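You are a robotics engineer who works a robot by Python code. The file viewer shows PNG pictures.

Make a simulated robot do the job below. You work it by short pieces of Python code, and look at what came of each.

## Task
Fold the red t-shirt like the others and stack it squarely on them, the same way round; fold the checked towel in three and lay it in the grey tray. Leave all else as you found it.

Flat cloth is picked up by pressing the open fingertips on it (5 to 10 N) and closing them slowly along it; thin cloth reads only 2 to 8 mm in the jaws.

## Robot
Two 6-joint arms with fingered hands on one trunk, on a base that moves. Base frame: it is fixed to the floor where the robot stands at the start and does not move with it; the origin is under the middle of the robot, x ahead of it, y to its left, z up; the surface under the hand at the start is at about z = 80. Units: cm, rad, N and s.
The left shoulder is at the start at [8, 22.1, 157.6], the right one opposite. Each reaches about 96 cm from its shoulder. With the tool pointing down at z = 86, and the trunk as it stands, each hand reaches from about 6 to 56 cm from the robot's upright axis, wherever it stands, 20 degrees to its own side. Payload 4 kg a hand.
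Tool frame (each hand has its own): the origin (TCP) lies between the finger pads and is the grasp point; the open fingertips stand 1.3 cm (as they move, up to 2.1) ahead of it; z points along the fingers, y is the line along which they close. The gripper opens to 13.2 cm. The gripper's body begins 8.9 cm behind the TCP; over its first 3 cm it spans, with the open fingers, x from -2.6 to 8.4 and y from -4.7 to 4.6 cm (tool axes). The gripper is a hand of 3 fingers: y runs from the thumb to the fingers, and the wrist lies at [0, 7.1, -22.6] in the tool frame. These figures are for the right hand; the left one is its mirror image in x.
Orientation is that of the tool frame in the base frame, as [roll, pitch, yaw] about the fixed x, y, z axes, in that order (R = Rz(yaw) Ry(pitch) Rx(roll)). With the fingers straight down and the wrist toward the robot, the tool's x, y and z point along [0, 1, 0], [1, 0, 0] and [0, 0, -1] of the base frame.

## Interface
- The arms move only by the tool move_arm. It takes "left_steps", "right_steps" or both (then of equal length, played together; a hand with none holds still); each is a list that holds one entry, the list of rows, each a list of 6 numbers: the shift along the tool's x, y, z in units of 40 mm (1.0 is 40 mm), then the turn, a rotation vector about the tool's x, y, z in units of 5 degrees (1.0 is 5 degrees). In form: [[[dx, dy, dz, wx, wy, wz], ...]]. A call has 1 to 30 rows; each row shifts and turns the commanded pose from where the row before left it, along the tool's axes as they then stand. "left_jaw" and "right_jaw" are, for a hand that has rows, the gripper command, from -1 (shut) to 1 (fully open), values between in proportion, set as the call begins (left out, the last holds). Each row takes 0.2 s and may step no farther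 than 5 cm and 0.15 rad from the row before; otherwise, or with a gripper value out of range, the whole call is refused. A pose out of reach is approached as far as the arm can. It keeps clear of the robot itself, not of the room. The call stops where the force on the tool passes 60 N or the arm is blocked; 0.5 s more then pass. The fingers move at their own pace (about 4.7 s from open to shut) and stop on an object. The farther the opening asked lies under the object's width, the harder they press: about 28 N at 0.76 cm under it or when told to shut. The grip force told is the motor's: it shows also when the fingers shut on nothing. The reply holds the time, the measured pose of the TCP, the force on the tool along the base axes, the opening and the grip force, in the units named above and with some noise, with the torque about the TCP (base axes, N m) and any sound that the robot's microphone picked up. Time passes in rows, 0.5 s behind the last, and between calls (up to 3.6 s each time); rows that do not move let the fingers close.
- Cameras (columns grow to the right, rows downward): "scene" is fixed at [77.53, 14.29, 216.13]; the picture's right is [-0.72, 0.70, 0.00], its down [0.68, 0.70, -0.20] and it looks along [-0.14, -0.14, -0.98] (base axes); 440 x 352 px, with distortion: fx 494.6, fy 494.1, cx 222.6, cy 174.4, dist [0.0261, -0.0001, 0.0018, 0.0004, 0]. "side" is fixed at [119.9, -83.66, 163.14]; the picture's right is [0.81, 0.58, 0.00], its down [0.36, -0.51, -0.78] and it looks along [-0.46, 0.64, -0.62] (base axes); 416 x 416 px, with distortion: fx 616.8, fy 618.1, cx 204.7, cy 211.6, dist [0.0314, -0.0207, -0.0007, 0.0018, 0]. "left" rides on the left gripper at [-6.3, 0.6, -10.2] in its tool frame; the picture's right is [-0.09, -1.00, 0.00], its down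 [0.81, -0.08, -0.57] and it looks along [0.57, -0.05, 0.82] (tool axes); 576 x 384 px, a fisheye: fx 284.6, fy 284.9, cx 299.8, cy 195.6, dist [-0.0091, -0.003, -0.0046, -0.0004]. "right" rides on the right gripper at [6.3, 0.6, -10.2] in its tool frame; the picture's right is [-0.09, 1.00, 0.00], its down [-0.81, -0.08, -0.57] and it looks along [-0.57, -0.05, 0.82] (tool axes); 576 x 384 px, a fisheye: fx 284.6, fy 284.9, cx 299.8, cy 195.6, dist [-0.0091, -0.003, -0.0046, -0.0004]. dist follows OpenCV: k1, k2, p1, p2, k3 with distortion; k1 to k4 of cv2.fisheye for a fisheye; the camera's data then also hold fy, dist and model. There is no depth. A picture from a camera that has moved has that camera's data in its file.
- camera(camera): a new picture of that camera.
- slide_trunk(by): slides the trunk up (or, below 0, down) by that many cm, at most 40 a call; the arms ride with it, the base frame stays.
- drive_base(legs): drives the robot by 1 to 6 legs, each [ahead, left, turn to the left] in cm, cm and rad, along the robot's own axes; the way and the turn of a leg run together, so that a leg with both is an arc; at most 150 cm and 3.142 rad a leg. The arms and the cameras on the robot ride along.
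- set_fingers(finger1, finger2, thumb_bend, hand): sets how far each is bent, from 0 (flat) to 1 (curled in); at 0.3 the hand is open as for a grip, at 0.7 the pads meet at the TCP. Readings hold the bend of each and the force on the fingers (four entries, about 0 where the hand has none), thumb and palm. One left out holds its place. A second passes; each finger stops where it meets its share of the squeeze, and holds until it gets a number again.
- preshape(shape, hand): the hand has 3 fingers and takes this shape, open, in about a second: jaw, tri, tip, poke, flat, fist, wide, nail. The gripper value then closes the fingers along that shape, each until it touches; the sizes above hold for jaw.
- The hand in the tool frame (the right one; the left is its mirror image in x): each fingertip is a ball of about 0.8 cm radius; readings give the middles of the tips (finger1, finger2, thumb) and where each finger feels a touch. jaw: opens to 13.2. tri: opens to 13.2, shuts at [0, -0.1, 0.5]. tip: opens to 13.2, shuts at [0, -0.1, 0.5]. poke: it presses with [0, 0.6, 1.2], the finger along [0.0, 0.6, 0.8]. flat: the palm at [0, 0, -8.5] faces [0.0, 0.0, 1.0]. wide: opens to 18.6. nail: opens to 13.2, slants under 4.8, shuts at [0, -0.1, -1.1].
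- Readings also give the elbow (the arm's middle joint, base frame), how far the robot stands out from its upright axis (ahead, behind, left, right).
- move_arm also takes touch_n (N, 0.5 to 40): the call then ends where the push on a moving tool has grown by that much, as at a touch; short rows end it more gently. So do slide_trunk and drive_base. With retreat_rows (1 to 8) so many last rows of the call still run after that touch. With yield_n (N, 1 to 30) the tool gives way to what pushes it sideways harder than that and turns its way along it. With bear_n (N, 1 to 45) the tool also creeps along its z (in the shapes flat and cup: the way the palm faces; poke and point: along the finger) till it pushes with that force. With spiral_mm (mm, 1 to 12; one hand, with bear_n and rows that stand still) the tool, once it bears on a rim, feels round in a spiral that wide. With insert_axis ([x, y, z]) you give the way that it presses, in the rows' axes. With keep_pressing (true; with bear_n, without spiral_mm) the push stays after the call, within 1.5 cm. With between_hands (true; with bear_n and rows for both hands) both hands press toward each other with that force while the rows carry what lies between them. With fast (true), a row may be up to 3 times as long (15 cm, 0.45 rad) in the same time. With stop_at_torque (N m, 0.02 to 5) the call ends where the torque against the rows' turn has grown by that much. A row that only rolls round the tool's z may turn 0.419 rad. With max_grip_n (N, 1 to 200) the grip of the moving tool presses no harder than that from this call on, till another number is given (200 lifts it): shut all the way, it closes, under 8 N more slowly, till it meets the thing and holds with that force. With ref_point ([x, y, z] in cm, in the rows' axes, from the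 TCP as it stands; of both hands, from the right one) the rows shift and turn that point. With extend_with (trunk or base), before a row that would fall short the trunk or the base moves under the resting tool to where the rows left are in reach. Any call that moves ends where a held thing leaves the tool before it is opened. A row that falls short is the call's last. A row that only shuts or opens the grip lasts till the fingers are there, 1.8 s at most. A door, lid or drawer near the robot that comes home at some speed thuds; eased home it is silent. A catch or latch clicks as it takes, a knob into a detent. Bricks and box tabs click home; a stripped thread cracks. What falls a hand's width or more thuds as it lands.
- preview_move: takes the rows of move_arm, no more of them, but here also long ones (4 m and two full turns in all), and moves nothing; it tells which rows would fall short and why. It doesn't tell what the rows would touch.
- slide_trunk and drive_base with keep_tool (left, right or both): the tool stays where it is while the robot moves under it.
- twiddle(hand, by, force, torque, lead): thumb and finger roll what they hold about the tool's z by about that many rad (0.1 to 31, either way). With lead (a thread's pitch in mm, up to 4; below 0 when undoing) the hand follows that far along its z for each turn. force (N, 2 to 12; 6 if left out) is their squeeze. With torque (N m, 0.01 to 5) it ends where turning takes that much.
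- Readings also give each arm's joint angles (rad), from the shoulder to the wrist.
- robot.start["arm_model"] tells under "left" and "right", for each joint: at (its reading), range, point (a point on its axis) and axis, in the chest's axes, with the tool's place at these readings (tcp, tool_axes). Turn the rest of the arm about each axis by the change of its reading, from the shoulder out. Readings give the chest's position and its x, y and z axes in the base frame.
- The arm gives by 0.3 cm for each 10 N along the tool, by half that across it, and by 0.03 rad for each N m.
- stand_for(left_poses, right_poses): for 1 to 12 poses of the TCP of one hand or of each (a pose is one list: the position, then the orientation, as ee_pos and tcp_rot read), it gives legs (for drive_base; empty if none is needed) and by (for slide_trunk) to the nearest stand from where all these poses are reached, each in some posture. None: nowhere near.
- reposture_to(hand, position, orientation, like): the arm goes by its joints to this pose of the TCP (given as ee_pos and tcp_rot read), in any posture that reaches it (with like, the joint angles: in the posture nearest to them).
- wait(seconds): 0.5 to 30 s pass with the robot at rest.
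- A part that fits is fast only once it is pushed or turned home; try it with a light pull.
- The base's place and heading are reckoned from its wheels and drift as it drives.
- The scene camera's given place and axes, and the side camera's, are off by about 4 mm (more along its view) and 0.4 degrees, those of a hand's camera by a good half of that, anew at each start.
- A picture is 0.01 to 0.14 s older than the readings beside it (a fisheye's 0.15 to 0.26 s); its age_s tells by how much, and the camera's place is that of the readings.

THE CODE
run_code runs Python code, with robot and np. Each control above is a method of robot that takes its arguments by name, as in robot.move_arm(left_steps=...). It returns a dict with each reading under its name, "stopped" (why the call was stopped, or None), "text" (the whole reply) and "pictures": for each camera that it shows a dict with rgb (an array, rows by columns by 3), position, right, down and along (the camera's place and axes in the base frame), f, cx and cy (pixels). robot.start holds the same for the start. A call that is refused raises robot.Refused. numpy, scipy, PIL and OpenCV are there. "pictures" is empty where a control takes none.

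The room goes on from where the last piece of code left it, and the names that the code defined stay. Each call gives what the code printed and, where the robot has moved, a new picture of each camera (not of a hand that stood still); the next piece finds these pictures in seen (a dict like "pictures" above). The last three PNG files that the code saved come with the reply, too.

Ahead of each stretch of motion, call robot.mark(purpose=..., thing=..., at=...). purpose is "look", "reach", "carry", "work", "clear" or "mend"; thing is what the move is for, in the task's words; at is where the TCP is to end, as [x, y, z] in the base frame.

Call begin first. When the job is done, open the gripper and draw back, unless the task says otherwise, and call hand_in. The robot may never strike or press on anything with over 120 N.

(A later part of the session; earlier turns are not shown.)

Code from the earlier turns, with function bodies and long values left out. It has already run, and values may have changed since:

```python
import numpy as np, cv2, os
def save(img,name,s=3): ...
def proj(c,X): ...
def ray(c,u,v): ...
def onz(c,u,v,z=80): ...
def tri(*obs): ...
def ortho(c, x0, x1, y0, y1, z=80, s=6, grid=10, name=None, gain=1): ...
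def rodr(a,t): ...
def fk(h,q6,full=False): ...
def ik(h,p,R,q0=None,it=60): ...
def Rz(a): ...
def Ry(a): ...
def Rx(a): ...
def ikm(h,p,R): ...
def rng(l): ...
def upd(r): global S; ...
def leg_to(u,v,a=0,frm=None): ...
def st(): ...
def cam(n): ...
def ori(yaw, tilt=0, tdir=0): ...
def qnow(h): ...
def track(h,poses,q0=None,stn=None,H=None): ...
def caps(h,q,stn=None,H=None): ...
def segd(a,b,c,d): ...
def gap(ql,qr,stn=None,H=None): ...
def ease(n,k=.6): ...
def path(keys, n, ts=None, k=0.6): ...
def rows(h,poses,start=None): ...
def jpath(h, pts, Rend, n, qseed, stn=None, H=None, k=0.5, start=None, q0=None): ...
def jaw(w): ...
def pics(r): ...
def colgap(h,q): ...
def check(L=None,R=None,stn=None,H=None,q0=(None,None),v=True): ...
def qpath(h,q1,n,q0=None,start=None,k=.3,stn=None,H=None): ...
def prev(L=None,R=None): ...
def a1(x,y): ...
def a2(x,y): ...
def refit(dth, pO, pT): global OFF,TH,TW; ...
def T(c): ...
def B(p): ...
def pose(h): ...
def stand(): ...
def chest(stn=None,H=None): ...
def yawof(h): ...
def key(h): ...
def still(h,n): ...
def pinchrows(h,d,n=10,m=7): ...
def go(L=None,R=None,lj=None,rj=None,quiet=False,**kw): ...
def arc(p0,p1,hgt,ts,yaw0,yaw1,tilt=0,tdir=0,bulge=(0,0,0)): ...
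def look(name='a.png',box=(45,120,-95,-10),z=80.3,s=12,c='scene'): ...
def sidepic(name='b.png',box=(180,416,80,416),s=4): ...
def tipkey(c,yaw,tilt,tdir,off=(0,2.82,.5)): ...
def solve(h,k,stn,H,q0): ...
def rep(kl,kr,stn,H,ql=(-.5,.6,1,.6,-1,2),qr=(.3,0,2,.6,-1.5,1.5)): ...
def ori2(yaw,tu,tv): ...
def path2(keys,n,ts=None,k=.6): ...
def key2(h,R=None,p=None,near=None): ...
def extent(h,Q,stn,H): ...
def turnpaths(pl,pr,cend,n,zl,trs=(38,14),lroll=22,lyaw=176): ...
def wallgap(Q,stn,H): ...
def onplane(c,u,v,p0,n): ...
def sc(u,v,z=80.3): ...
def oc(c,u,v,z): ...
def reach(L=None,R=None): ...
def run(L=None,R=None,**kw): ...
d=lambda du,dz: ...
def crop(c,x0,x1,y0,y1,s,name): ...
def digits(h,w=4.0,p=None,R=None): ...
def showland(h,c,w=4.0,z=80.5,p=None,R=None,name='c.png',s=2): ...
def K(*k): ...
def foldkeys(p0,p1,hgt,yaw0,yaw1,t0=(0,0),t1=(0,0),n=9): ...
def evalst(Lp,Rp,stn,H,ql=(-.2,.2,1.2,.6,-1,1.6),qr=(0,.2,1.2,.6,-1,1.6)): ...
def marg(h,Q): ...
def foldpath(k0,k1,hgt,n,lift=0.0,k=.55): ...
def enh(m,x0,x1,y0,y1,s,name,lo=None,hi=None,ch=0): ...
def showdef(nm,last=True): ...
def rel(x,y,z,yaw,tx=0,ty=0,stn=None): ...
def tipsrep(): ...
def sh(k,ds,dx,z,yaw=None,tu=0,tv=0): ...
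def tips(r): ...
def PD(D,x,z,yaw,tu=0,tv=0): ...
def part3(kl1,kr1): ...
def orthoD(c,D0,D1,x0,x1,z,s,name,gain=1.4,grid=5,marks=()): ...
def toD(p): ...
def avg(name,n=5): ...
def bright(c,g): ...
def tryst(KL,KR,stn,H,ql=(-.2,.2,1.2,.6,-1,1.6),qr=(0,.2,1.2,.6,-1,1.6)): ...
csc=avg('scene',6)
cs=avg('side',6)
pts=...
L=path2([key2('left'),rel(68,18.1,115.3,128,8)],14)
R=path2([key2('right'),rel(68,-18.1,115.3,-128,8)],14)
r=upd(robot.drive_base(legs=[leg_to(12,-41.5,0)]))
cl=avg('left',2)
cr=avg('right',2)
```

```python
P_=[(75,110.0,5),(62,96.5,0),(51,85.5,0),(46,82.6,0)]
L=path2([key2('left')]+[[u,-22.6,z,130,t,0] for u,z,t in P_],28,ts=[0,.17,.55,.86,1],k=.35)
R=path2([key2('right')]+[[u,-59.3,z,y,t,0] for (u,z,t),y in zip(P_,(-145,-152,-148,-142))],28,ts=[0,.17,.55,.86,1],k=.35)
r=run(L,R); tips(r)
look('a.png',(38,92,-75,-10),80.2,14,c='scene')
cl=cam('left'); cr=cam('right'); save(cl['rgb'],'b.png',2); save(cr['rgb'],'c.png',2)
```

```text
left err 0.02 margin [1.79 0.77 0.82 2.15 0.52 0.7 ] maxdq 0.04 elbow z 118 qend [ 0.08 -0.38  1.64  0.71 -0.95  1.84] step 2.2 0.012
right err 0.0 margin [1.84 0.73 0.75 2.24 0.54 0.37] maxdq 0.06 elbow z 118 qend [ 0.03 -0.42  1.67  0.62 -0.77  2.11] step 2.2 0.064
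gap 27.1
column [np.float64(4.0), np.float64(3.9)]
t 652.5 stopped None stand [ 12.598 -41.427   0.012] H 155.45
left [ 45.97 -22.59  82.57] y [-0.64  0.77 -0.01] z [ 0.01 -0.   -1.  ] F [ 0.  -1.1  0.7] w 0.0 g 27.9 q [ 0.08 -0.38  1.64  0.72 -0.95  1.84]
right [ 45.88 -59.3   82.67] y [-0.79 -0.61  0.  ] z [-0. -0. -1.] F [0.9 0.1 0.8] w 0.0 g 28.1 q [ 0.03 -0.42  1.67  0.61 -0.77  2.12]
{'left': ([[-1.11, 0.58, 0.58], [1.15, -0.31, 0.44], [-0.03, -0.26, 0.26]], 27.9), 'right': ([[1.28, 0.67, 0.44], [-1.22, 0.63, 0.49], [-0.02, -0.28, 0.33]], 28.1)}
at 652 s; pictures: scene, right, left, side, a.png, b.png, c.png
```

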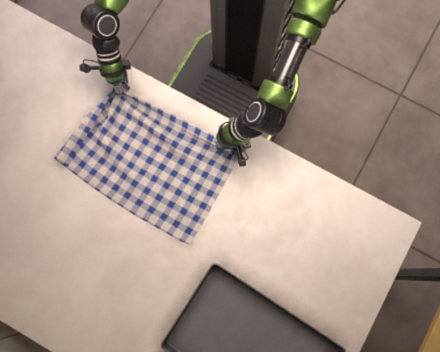

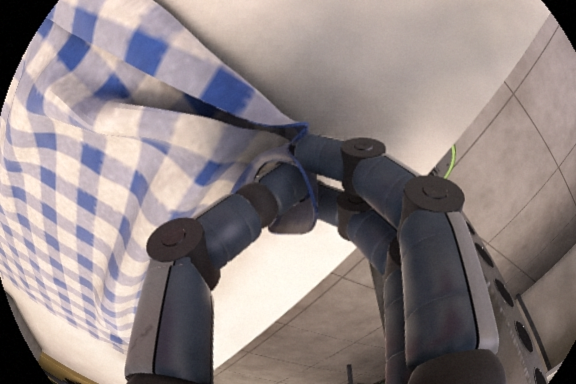

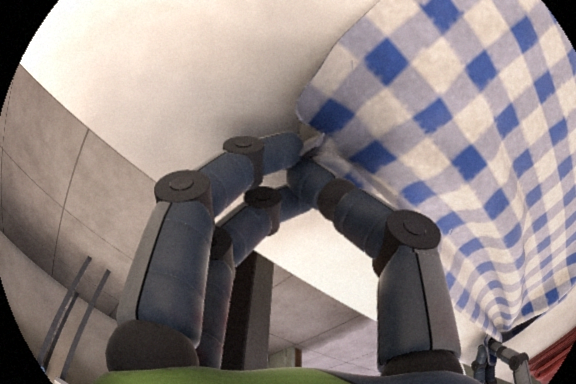

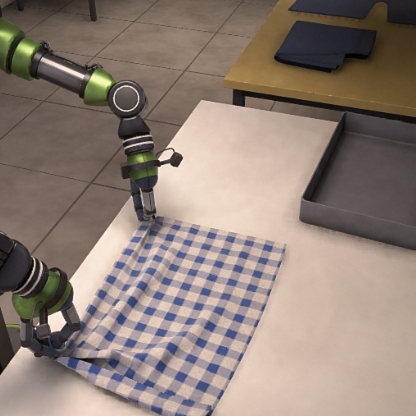

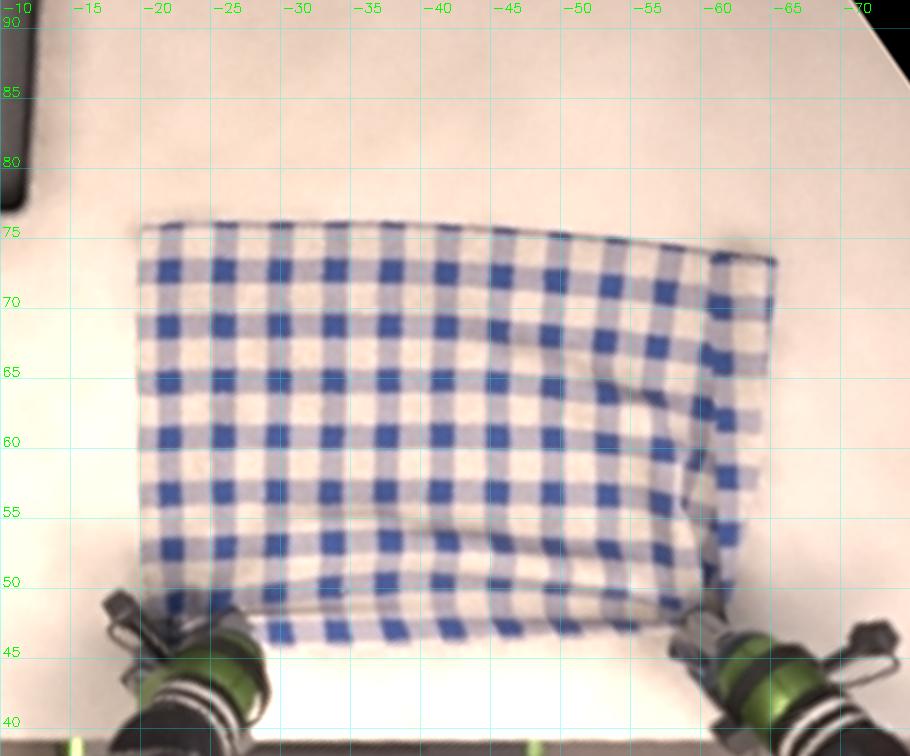

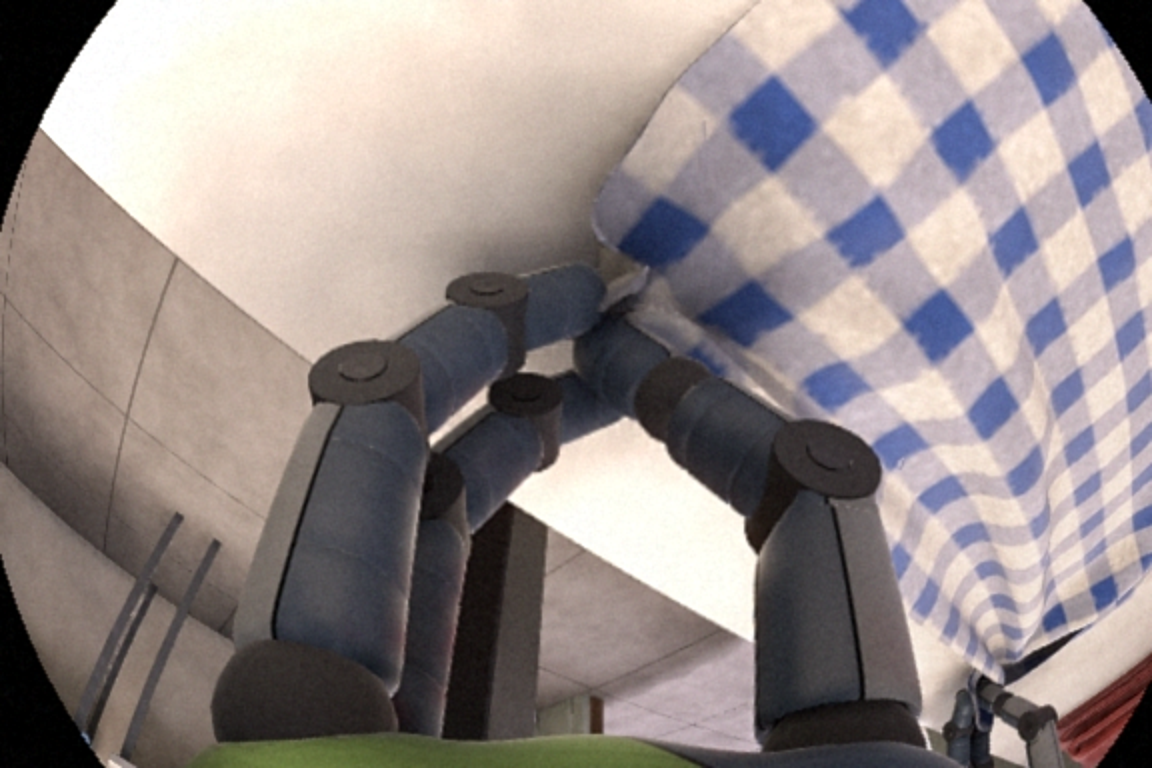

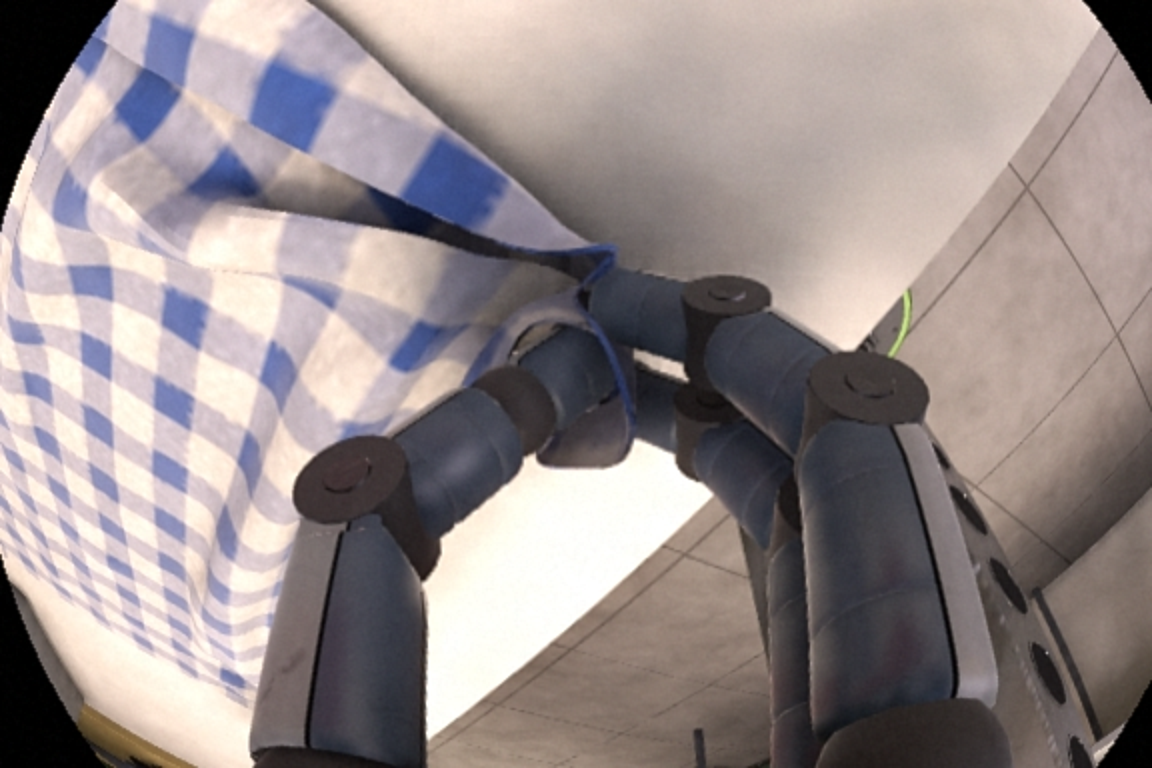

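```python
robot.mark(purpose='clear',thing='checked towel',at=B([48,-66,92]))
kl1=key2('left'); kr1=key2('right')
L=path2([kl1,[43.8,-20,82.2,130,0,0],[42.6,-18.3,82.3,130,0,0],[42.5,-18,85,130,0,0],[47,-22,93,125,0,0]],27,ts=[0,.42,.6,.74,1],k=0)
R=path2([kr1,[43.3,-61.5,82.2,-138,0,0],[41.6,-65.5,82.1,-130,0,0],[41,-68.5,84,-128,0,0],[47,-68,93,-120,0,0]],27,ts=[0,.42,.62,.76,1],k=0)
r=run(L,R,lj=jaw(7),rj=jaw(7))
look('a.png',(38,92,-75,-10),80.2,14,c='scene')
cl=cam('left'); cr=cam('right'); save(cl['rgb'],'b.png',2); save(cr['rgb'],'c.png',2)
```

```text
left err 0.02 margin [1.53 0.69 0.6  2.12 0.74 1.05] maxdq 0.05 elbow z 119 qend [ 0.11 -0.4   1.96  0.64 -1.27  1.95] step 2.0 0.02
right err 0.02 margin [1.26 0.69 0.64 2.11 0.48 0.88] maxdq 0.07 elbow z 119 qend [ 0.45 -0.34  1.92  0.69 -1.53  1.64] step 2.4 0.032
gap 20.9
column [np.float64(-0.1), np.float64(-0.7)]
Traceback (most recent call last):
  File "code225", line 5, in <module>
    r=run(L,R,lj=jaw(7),rj=jaw(7))
  File "code69", line 9, in run
    check(L,R); reach(L,R); return go(L,R,**kw)
                ~~~~~^^^^^
  File "code69", line 7, in reach
    if 'every row is in reach' not in t: raise Exception(t[:900])
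                                         ^^^^^^^^^^^^^^^^^^^^^^^^
Exception: left hand would fall short: row 19, 20, 21, 22, 23 (row 19: the arm would meet the robot's body; short by 0.9 cm and 0.0 rad; another posture of the arm reaches the last pose; with extend_with the robot looks for a place from which the rows are in reach)
right hand would fall short: row 14, 15, 16, 17, 18, 19, 20, 21 (row 14: the arm would meet the robot's body; short by 0.3 cm and 0.017 rad; another posture of the arm reaches the last pose; with extend_with the robot looks for a place from which the rows are in reach)
left fingertips at the last pose, as now bent (base frame): [[49.6, -4.2, 92.4], [49.0, -6.7, 92.6], [49.7, -5.7, 92.7]]
right fingertips at the last pose, as now bent (base frame): [[67.1, -49.3, 92.6], [64.7, -48.9, 92.5], [66.1, -48.2, 92.7]]
at 652 s; pictures: scene, side
```

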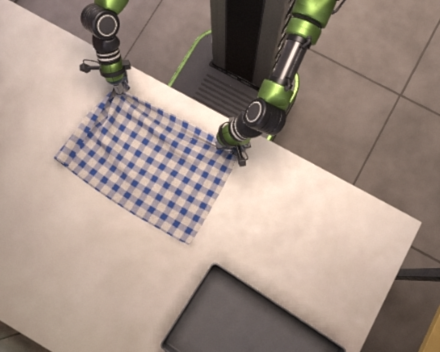

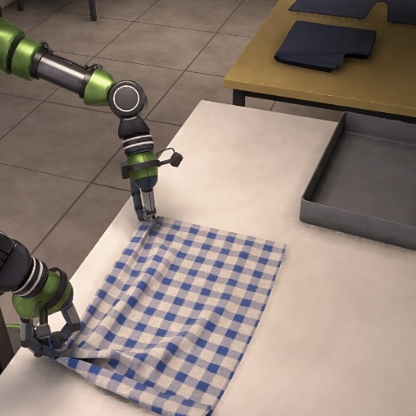

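```python
import itertools
def foldkeysT(v0,v1,uN,uF,yl,yr,hgt=11):
    KL=[];KR=[]
    for s in (0,.25,.5,.75,1):
        a=np.pi*s; v=v0+(v1-v0)*(1-np.cos(a))/2; z=81.6+hgt*np.sin(a)+(1 if s==1 else 0)
        KL.append([uN,v,z,yl,0,0]); KR.append([uF,v,z,yr,0,0])
    return KL,KR
def search(v0,v1,yl,yr,us,vs,hs,Hs):
    out=[]
    KL,KR=foldkeysT(v0,v1,47,72.5,yl,yr)
    Lp=[K(*k) for k in KL]; Rp=[K(*k) for k in KR]
    for u,v,h,H in itertools.product(us,vs,hs,Hs):
        stn=(u,v,np.radians(h))
        eL,eR,g_,cg,QL,QR=evalst(Lp,Rp,stn,H,(0,.2,1.2,.6,-1.4,1.0))
        if max(eL,eR)<.1: out.append((round(min(marg('left',QL),marg('right',QR),g_/20,cg/15),2),u,v,h,H,round(g_,1),round(cg,1),round(marg('left',QL),2),round(marg('right',QR),2)))
    out.sort(reverse=True); return [tuple(float(x) for x in o) for o in out[:6]]
import time; t0=time.time()
print(search(-63.5,-36,100,-90,(12,18,24),(-66,-74,-82,-90),(25,35,45),(146,151,155)),time.time()-t0)
```

```text
[(0.4, 18.0, -66.0, 45.0, 155.0, 7.9, 11.5, 0.41, 0.64), (0.4, 18.0, -66.0, 35.0, 155.0, 9.8, 11.5, 0.4, 0.53), (0.39, 12.0, -66.0, 45.0, 155.0, 7.7, 12.1, 0.46, 0.46), (0.37, 24.0, -66.0, 35.0, 155.0, 10.7, 9.1, 0.37, 0.73), (0.37, 24.0, -66.0, 25.0, 155.0, 12.0, 6.1, 0.37, 0.52), (0.36, 24.0, -66.0, 45.0, 155.0, 8.7, 6.5, 0.36, 0.69)] 3.547576904296875
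at 652 s; pictures: none, as the robot has not moved
```

```python
print(search(-63.5,-36,95,-90,(14,18,22,26),(-50,-56,-62,-68),(20,28,36,44),(151,155.4)))
print(search(-22,-49,95,-90,(14,18,22,26,30),(-44,-50,-56,-62,-68),(20,28,36,44),(147,151,155.4)))
```

```text
[(0.43, 18.0, -62.0, 28.0, 155.4, 8.9, 10.6, 0.43, 0.47), (0.42, 26.0, -62.0, 28.0, 155.4, 9.9, 7.3, 0.42, 0.71), (0.42, 22.0, -62.0, 28.0, 155.4, 9.3, 8.7, 0.42, 0.69), (0.41, 22.0, -62.0, 20.0, 155.4, 10.3, 6.4, 0.42, 0.41), (0.4, 26.0, -62.0, 36.0, 155.4, 8.4, 6.3, 0.4, 0.68), (0.39, 26.0, -56.0, 20.0, 155.4, 7.7, 6.4, 0.61, 0.63)]
[(0.42, 22.0, -44.0, 20.0, 155.4, 8.3, 7.4, 0.53, 0.62), (0.39, 18.0, -50.0, 36.0, 155.4, 8.6, 11.7, 0.39, 0.57), (0.38, 26.0, -44.0, 20.0, 155.4, 8.8, 5.6, 0.55, 0.67), (0.37, 26.0, -44.0, 28.0, 155.4, 7.5, 8.0, 0.53, 0.65), (0.37, 22.0, -44.0, 20.0, 151.0, 7.3, 6.7, 0.43, 0.55), (0.37, 22.0, -50.0, 44.0, 155.4, 7.4, 8.2, 0.37, 0.65)]
at 652 s; pictures: none, as the robot has not moved
```

```python
L=path2([kl1,[44.0,-20.2,82.5,130,-7,0],[43.6,-19.2,84,128,-9,0],[45,-22,90,115,-7,0],rel(34,3,92,80)],30,ts=[0,.4,.52,.7,1],k=0)
R=path2([kr1,[43.6,-61.4,82.55,-140,-8,0],[42.4,-65.5,82.55,-134,-10,0],[42.6,-68.5,84.5,-132,-10,0],rel(45,-26,92,-120)],30,ts=[0,.38,.56,.68,1],k=0)
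for i in (10,16): print([d.round(1) for d in digits('right',7,*R[i])])
r=run(L,R,lj=jaw(7),rj=jaw(7))
look('a.png',(38,92,-75,-10),80.2,14,c='scene')
cl=cam('left'); cr=cam('right'); save(cl['rgb'],'b.png',2); save(cr['rgb'],'c.png',2)
```

```text
[array([ 41.1, -65. ,  82.4]), array([ 39.5, -63.1,  82.6]), array([ 46.9, -58.5,  81.7])]
[array([ 40.2, -69.6,  82.4]), array([ 38.5, -68. ,  82.7]), array([ 45.3, -62.5,  81.6])]
left err 0.02 margin [1.45 0.78 0.71 2.15 0.55 1.14] maxdq 0.08 elbow z 118 qend [-0.42 -0.21  1.79  0.68 -1.42  1.77] step 2.5 0.082
right err 0.02 margin [1.4  0.74 0.84 2.18 0.57 0.84] maxdq 0.06 elbow z 118 qend [ 0.29 -0.07  1.66  0.68 -1.44  1.76] step 2.8 0.044
gap 21.8
column [np.float64(3.8), np.float64(2.7)]
t 659.1 stopped None stand [ 12.598 -41.427   0.012] H 155.45
left [ 46.57 -38.04  92.02] y [0.16 0.99 0.01] z [-0.    0.01 -1.  ] F [-0.1 -0.6  0.5] w 6.98 g 0.0 q [-0.43 -0.22  1.8   0.68 -1.42  1.78]
right [ 58.06 -66.82  92.  ] y [-0.49 -0.87 -0.  ] z [ 0.  0. -1.] F [-0.1 -0.5 -0.4] w 7.03 g 0.1 q [ 0.3  -0.08  1.67  0.69 -1.44  1.76]
at 659 s; pictures: scene, right, left, side, a.png, b.png, c.png
```

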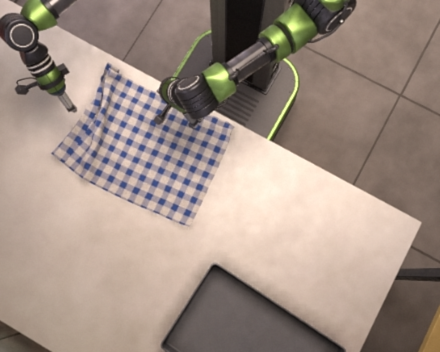

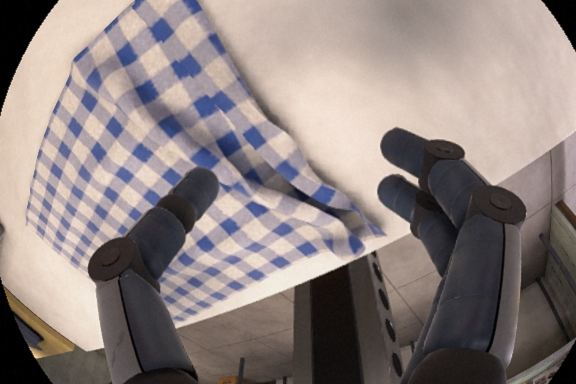

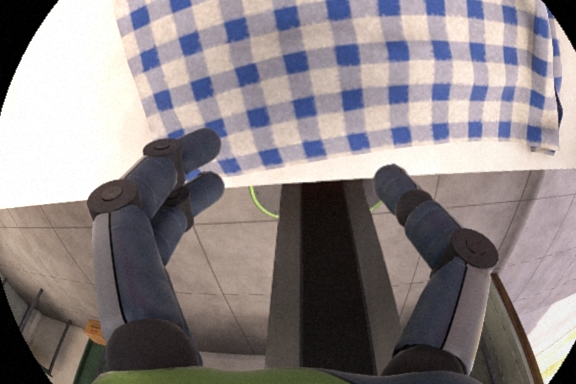

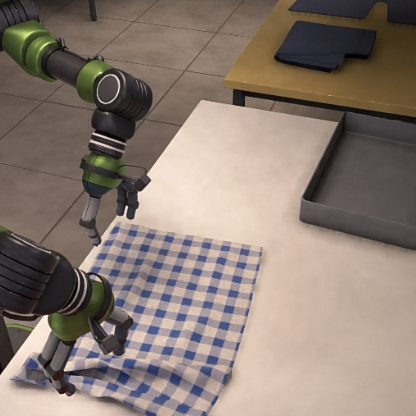

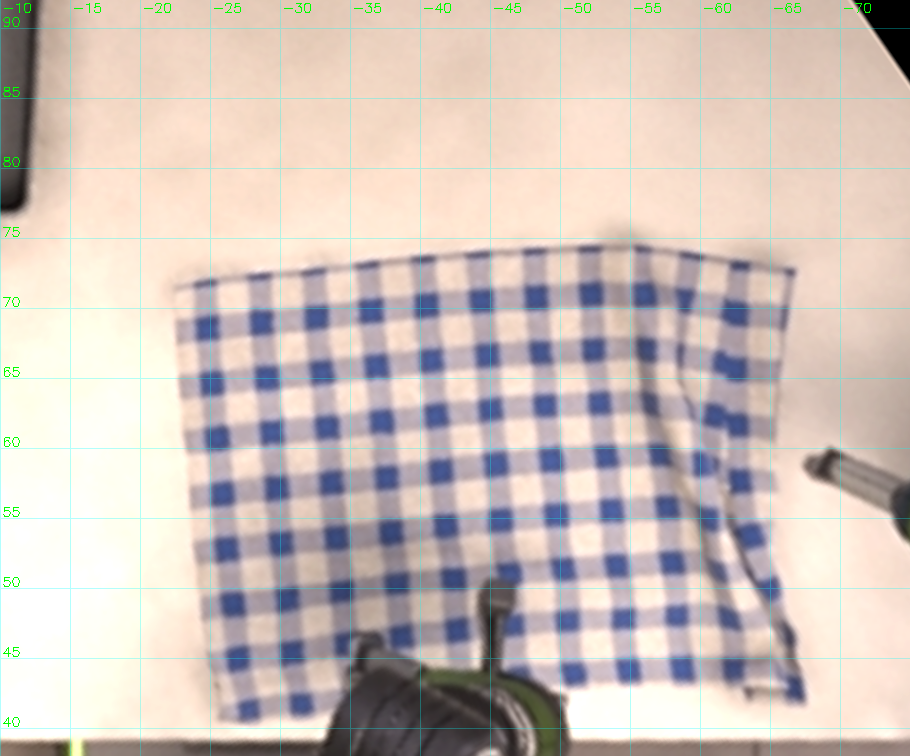

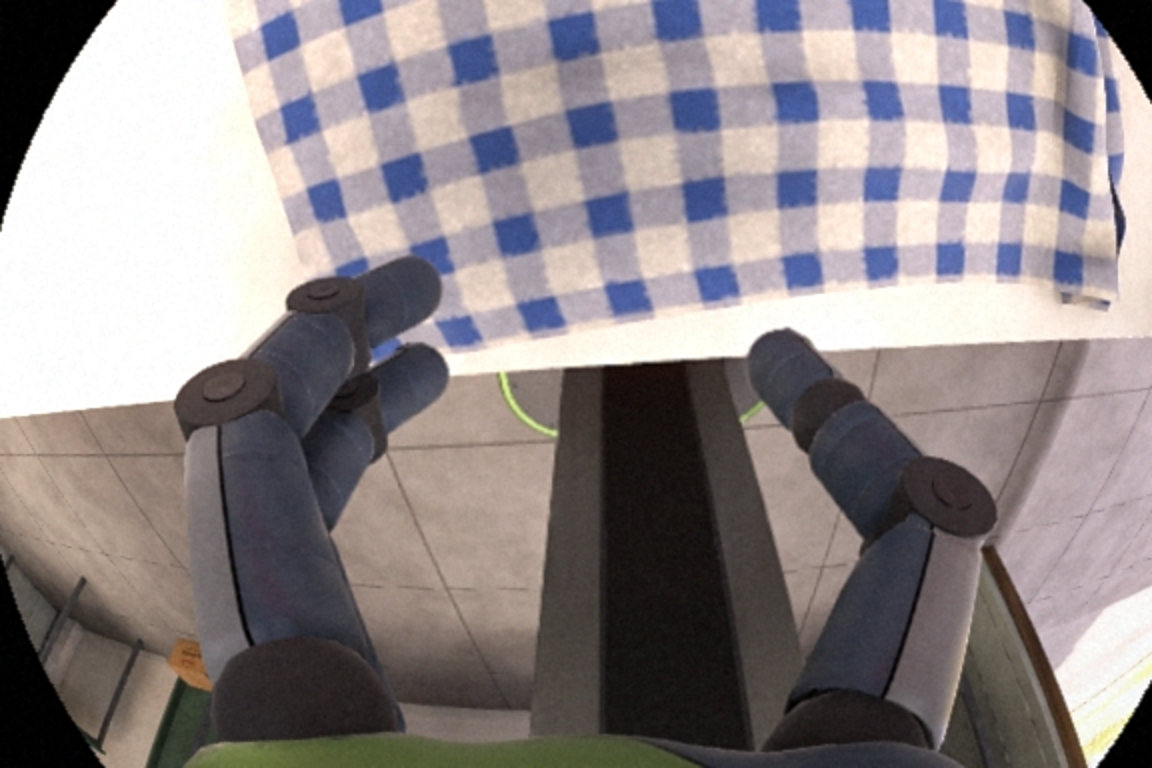

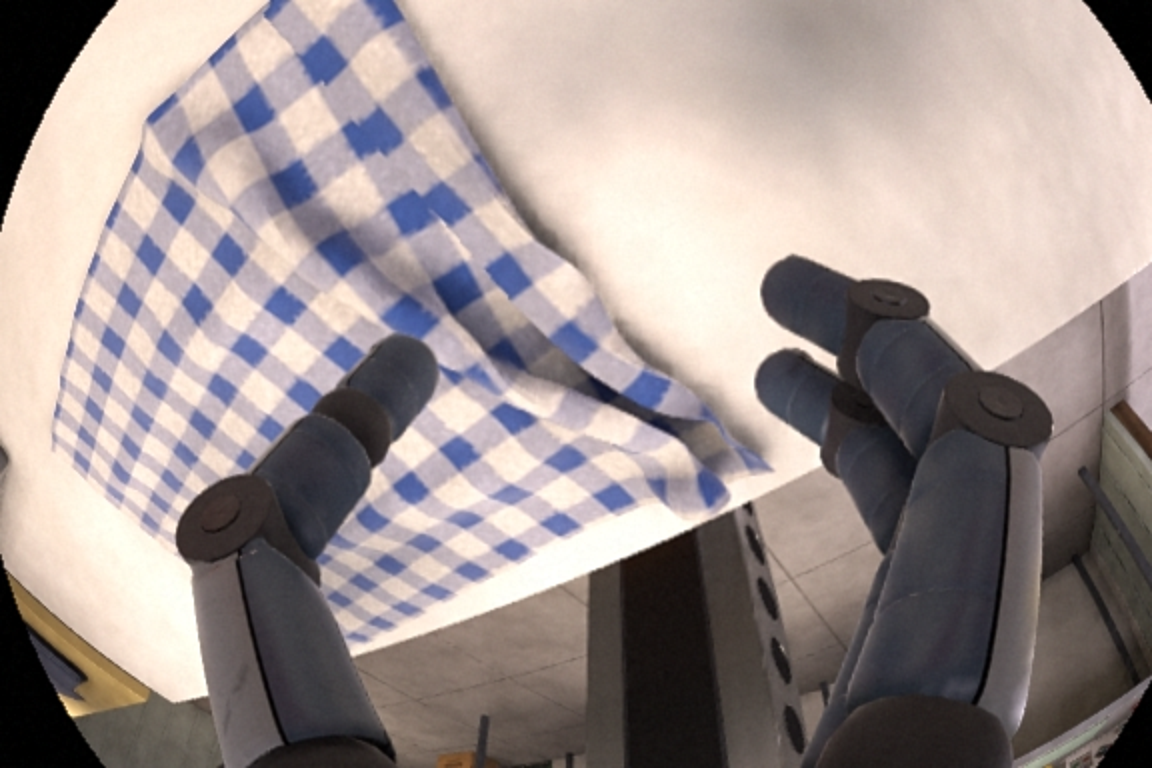

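```python
def search2(KL,KR,us,vs,hs,Hs):
    out=[]; Lp=[K(*k) for k in KL]; Rp=[K(*k) for k in KR]
    for u,v,h,H in itertools.product(us,vs,hs,Hs):
        stn=(u,v,np.radians(h))
        eL,eR,g_,cg,QL,QR=evalst(Lp,Rp,stn,H,(0,.2,1.2,.6,-1.4,1.0))
        if max(eL,eR)<.1: out.append((round(min(marg('left',QL),marg('right',QR),g_/20,cg/15),2),u,v,h,H,round(g_,1),round(cg,1),round(marg('left',QL),2),round(marg('right',QR),2)))
    out.sort(reverse=True); return [tuple(float(x) for x in o) for o in out[:6]]
def arck(k0,k1,hgt):
    k0=np.array(k0,float);k1=np.array(k1,float); o=[]
    for s in (0,.25,.5,.75,1):
        f=(1-np.cos(np.pi*s))/2; q=k0*(1-f)+k1*f; q[2]+=hgt*np.sin(np.pi*s); o.append(list(q))
    return o
KL=arck([44.5,-67.3,81.6,96,0,0],[45.3,-46,82.5,96,0,0],9); KR=arck([70.5,-66.5,81.6,-96,0,0],[71.5,-40,82.5,-86,0,0],9)
print(search2(KL,KR,(14,17,20,23),(-56,-60,-64,-68),(20,26,32,38),(155.4,)))
```

```text
[(0.52, 23.0, -68.0, 26.0, 155.4, 10.9, 7.7, 0.53, 0.63), (0.51, 23.0, -68.0, 32.0, 155.4, 10.1, 9.2, 0.51, 0.8), (0.48, 23.0, -64.0, 20.0, 155.4, 9.7, 7.6, 0.66, 0.67), (0.48, 20.0, -68.0, 32.0, 155.4, 9.5, 9.9, 0.51, 0.66), (0.45, 23.0, -68.0, 38.0, 155.4, 9.1, 7.4, 0.5, 0.8), (0.45, 20.0, -64.0, 20.0, 155.4, 9.2, 8.2, 0.64, 0.45)]
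at 659 s; pictures: none, as the robot has not moved
```

```python
robot.mark(purpose='reach',thing='checked towel, right corners',at=B([44.5,-67.3,81.6]))
r=upd(robot.drive_base(legs=[leg_to(22,-66,np.radians(26))])); print(r['stopped']); st()
L=path2([key2('left'),[44.6,-67.3,87.5,96,0,0]],11); R=path2([key2('right'),[70.5,-66.5,87.5,-96,0,0]],11)
r=run(L,R,lj=jaw(4.3),rj=jaw(4.3))
cl=avg('left',2); cr=avg('right',2); csc=avg('scene',2)
showland('left',cl,4.3,80.5,name='a.png'); showland('right',cr,4.3,80.2,name='b.png')
print('C by hand cam / scene'); ortho(cr,55,85,-78,-48,80.2,20,5,'c.png',1)
```

```text
None
t 661.6 stopped None stand [ 22.255 -65.634   0.466] H 155.45
left [ 51.43 -48.23  91.96] y [-0.29  0.96  0.  ] z [-0.  0. -1.] F [-0.6 -0.3  0.6] w 6.98 g 0.0 q [-0.43 -0.22  1.8   0.68 -1.42  1.77]
right [ 74.35 -69.1   91.89] y [-0.06 -1.   -0.  ] z [-0.  0. -1.] F [0.7 0.1 0.2] w 7.03 g 0.0 q [ 0.3  -0.08  1.67  0.69 -1.44  1.75]
left err 0.02 margin [0.79 0.91 0.78 2.18 0.6  0.92] maxdq 0.08 elbow z 118 qend [-1.08 -0.19  1.64  0.6  -1.03  2.09] step 2.5 0.023
right err 0.01 margin [1.58 1.01 0.91 2.18 0.58 1.2 ] maxdq 0.02 elbow z 118 qend [ 0.19 -0.15  1.6   0.68 -1.24  1.8 ] step 0.8 0.006
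gap 8.9
column [np.float64(9.9), np.float64(10.2)]
t 665.0 stopped None stand [ 22.249 -65.621   0.466] H 155.45
left [ 44.54 -67.24  87.53] y [-0.11  0.99  0.  ] z [-0.  0. -1.] F [ 0.  -0.2  0.5] w 4.2 g 0.0 q [-1.09 -0.2   1.65  0.59 -1.02  2.1 ]
right [ 70.37 -66.45  87.55] y [-0.1  -0.99 -0.  ] z [-0.  0. -1.] F [ 0.6 -0.   0.5] w 4.26 g 0.0 q [ 0.19 -0.16  1.61  0.68 -1.24  1.79]
C by hand cam / scene
at 665 s; pictures: scene, right, left, side, a.png, b.png, c.png
```

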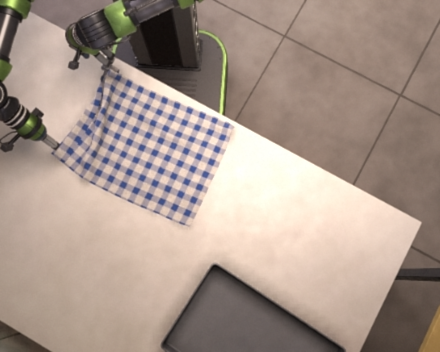

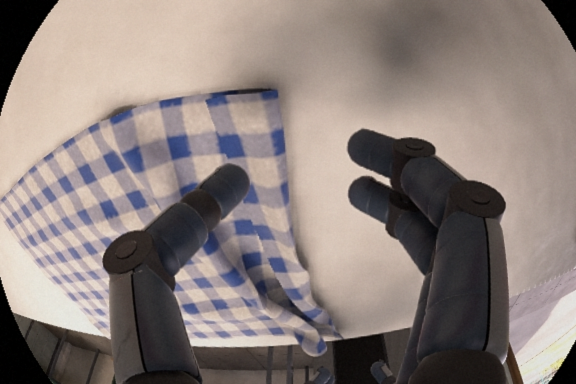

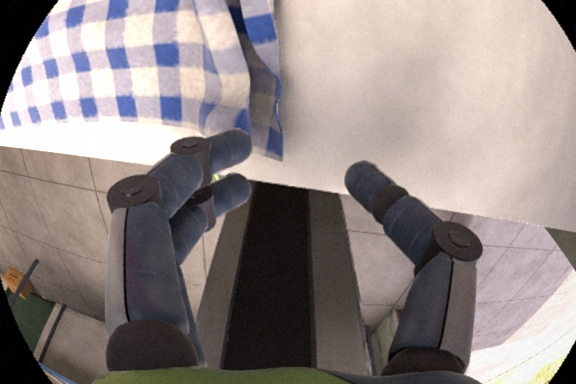

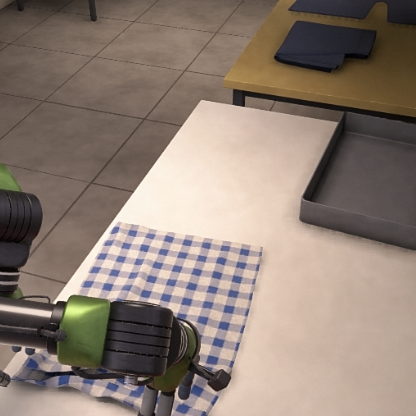

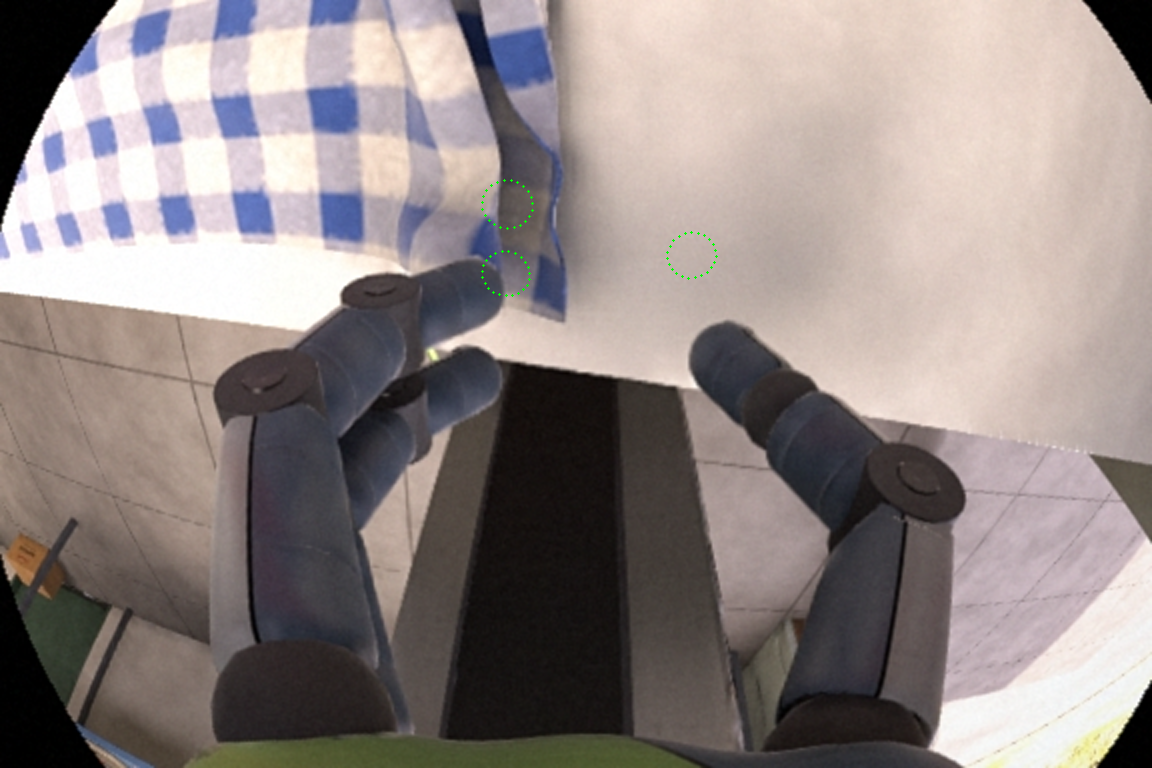

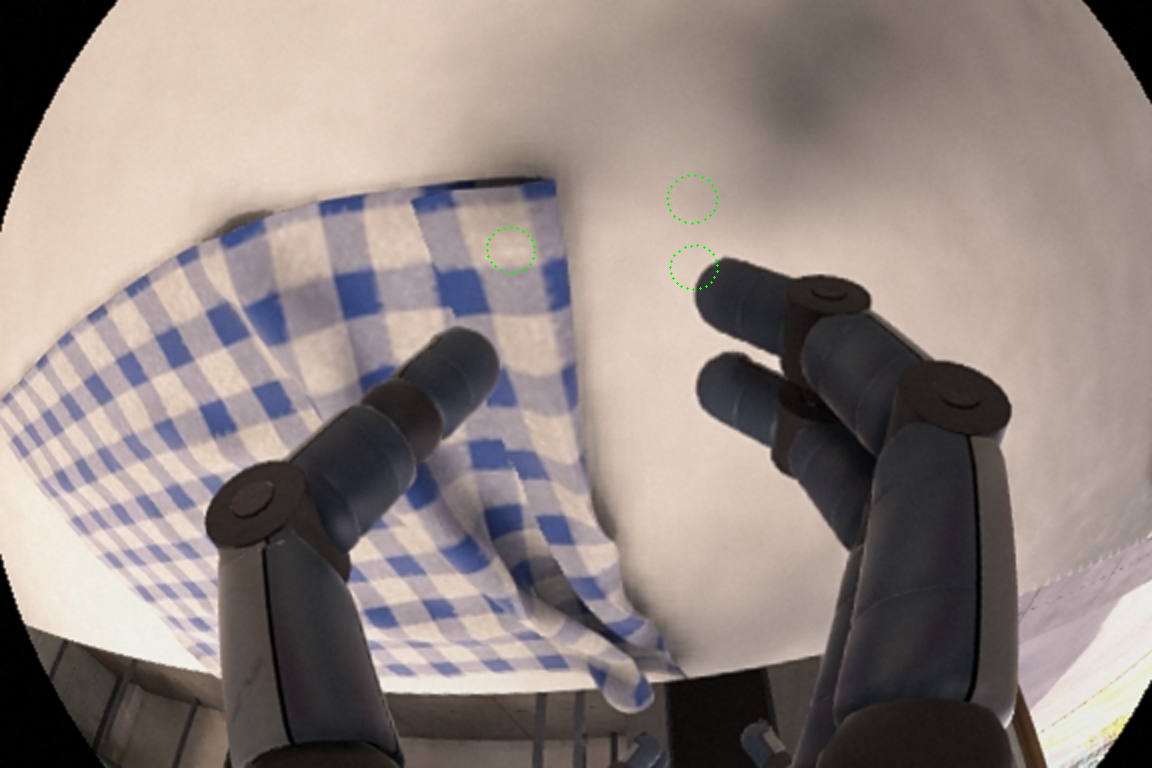

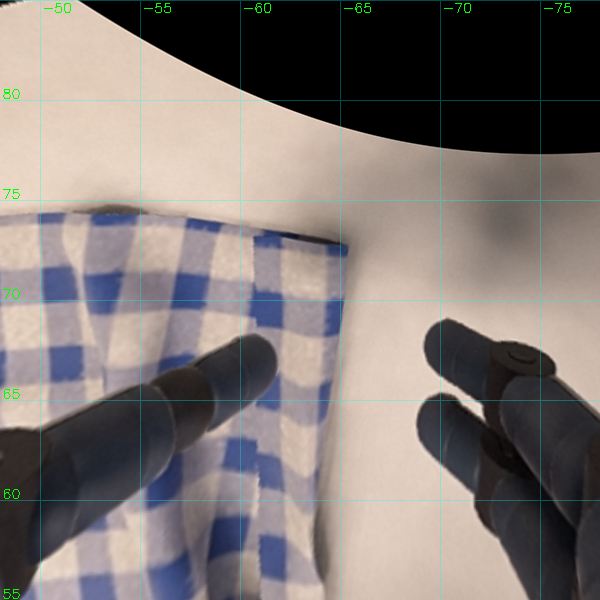

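```python
robot.mark(purpose='work',thing='checked towel, smooth the turned-over end',at=B([70,-64,81.5]))
kp=[70.6,-59.0,81.9,-96,-0.2,-1.5]
print([d.round(1) for d in digits('right',4.2,*K(*kp))])
R=path2([key2('right'),[70.6,-60,85,-96,0,-1],kp],9,ts=[0,.6,1])
r=run(None,R,quiet=True)
r=go(None,still('right',4),bear_n=4)
cr=cam('right'); save(cr['rgb'],'a.png',2)
```

```text
[array([ 71.5, -62.1,  81.5]), array([ 69.1, -61.8,  81.5]), array([ 70.9, -56.1,  81.4])]
right err 0.01 margin [1.71 1.02 0.98 2.19 0.79 1.09] maxdq 0.05 elbow z 118 qend [-0.03 -0.01  1.29  0.67 -0.98  1.88] step 1.6 0.004
gap 6.2
column [np.float64(10.5)]
t 668.5 stopped None stand [ 22.249 -65.621   0.466] H 155.46
left [ 44.52 -67.23  87.52] y [-0.11  0.99  0.  ] z [-0.  0. -1.] F [ 0.  -0.2  0.7] w 4.2 g 0.1 q [-1.09 -0.2   1.65  0.59 -1.02  2.1 ]
right [ 70.58 -58.97  81.56] y [-0.1  -0.99  0.02] z [-0.   -0.02 -1.  ] F [-0.5 -1.1  4.5] w 4.3 g 0.1 q [-0.03 -0.02  1.3   0.67 -0.97  1.87]
at 669 s; pictures: scene, right, side, a.png
```

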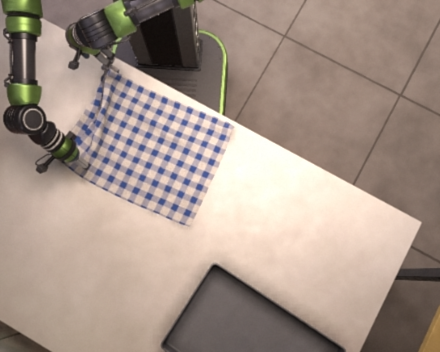

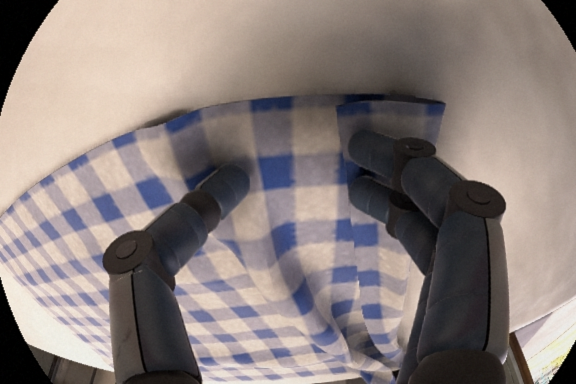

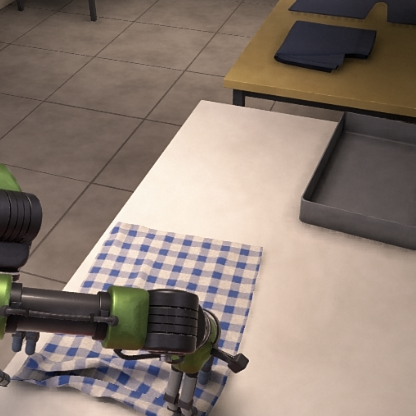

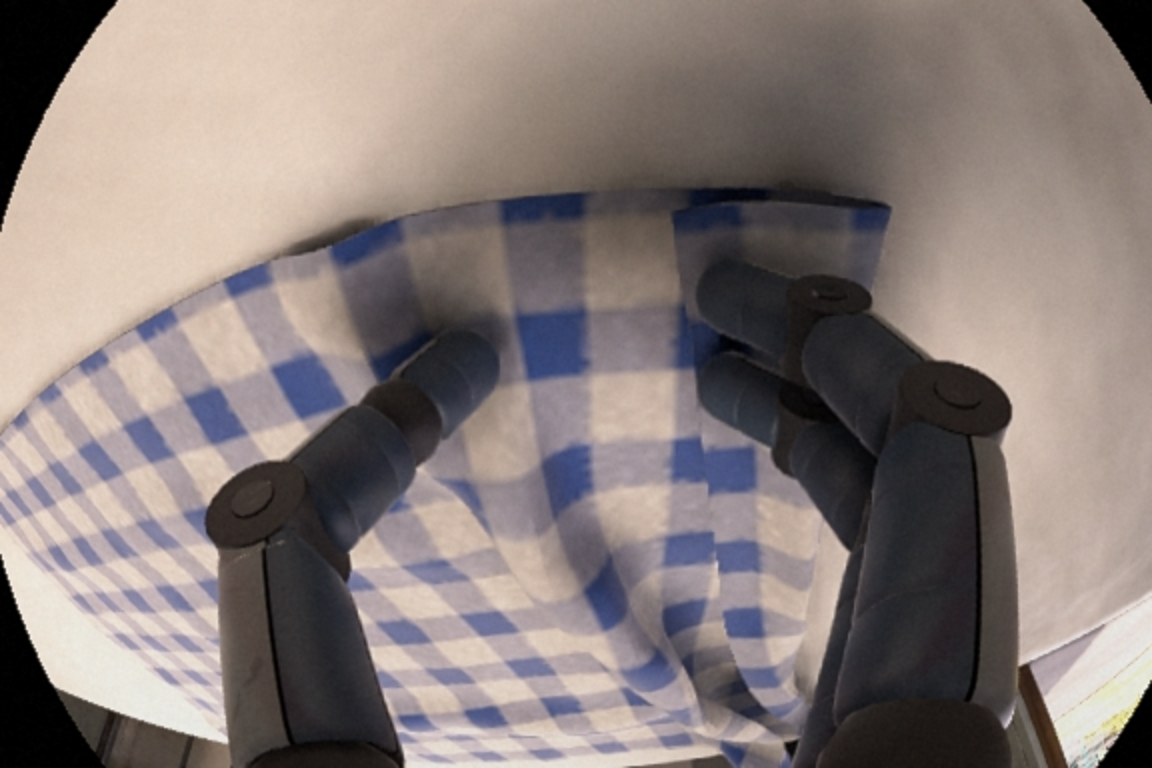

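```python
r=go(None,pinchrows('right',4.45,18,16),rj=1,bear_n=3); tips(r)
cr=cam('right'); save(cr['rgb'],'a.png',2)
look('b.png',(38,92,-80,-15),80.2,14,c='scene')
cl=cam('left'); showland('left',cl,4.3,80.5,name='c.png')
```

```text
t 672.3 stopped None stand [ 22.249 -65.621   0.466] H 155.45
left [ 44.53 -67.23  87.53] y [-0.11  0.99  0.  ] z [-0.  0. -1.] F [-0.2 -0.2  0.8] w 4.2 g 0.0 q [-1.09 -0.2   1.65  0.59 -1.02  2.1 ]
right [ 70.1  -63.4   81.54] y [-0.1  -0.99  0.02] z [-0.   -0.02 -1.  ] F [-0.   1.   2.9] w 13.16 g 0.0 q [ 0.09 -0.08  1.36  0.7  -1.04  1.77]
{'left': ([[-1.19, 2.91, 0.46], [1.18, 2.98, 0.55], [0.03, -2.96, 0.48]], 0.0), 'right': ([[1.2, 7.35, 0.56], [-1.19, 7.39, 0.5], [-0.03, -7.45, 0.44]], 0.0)}
at 672 s; pictures: scene, right, side, a.png, b.png, c.png
```

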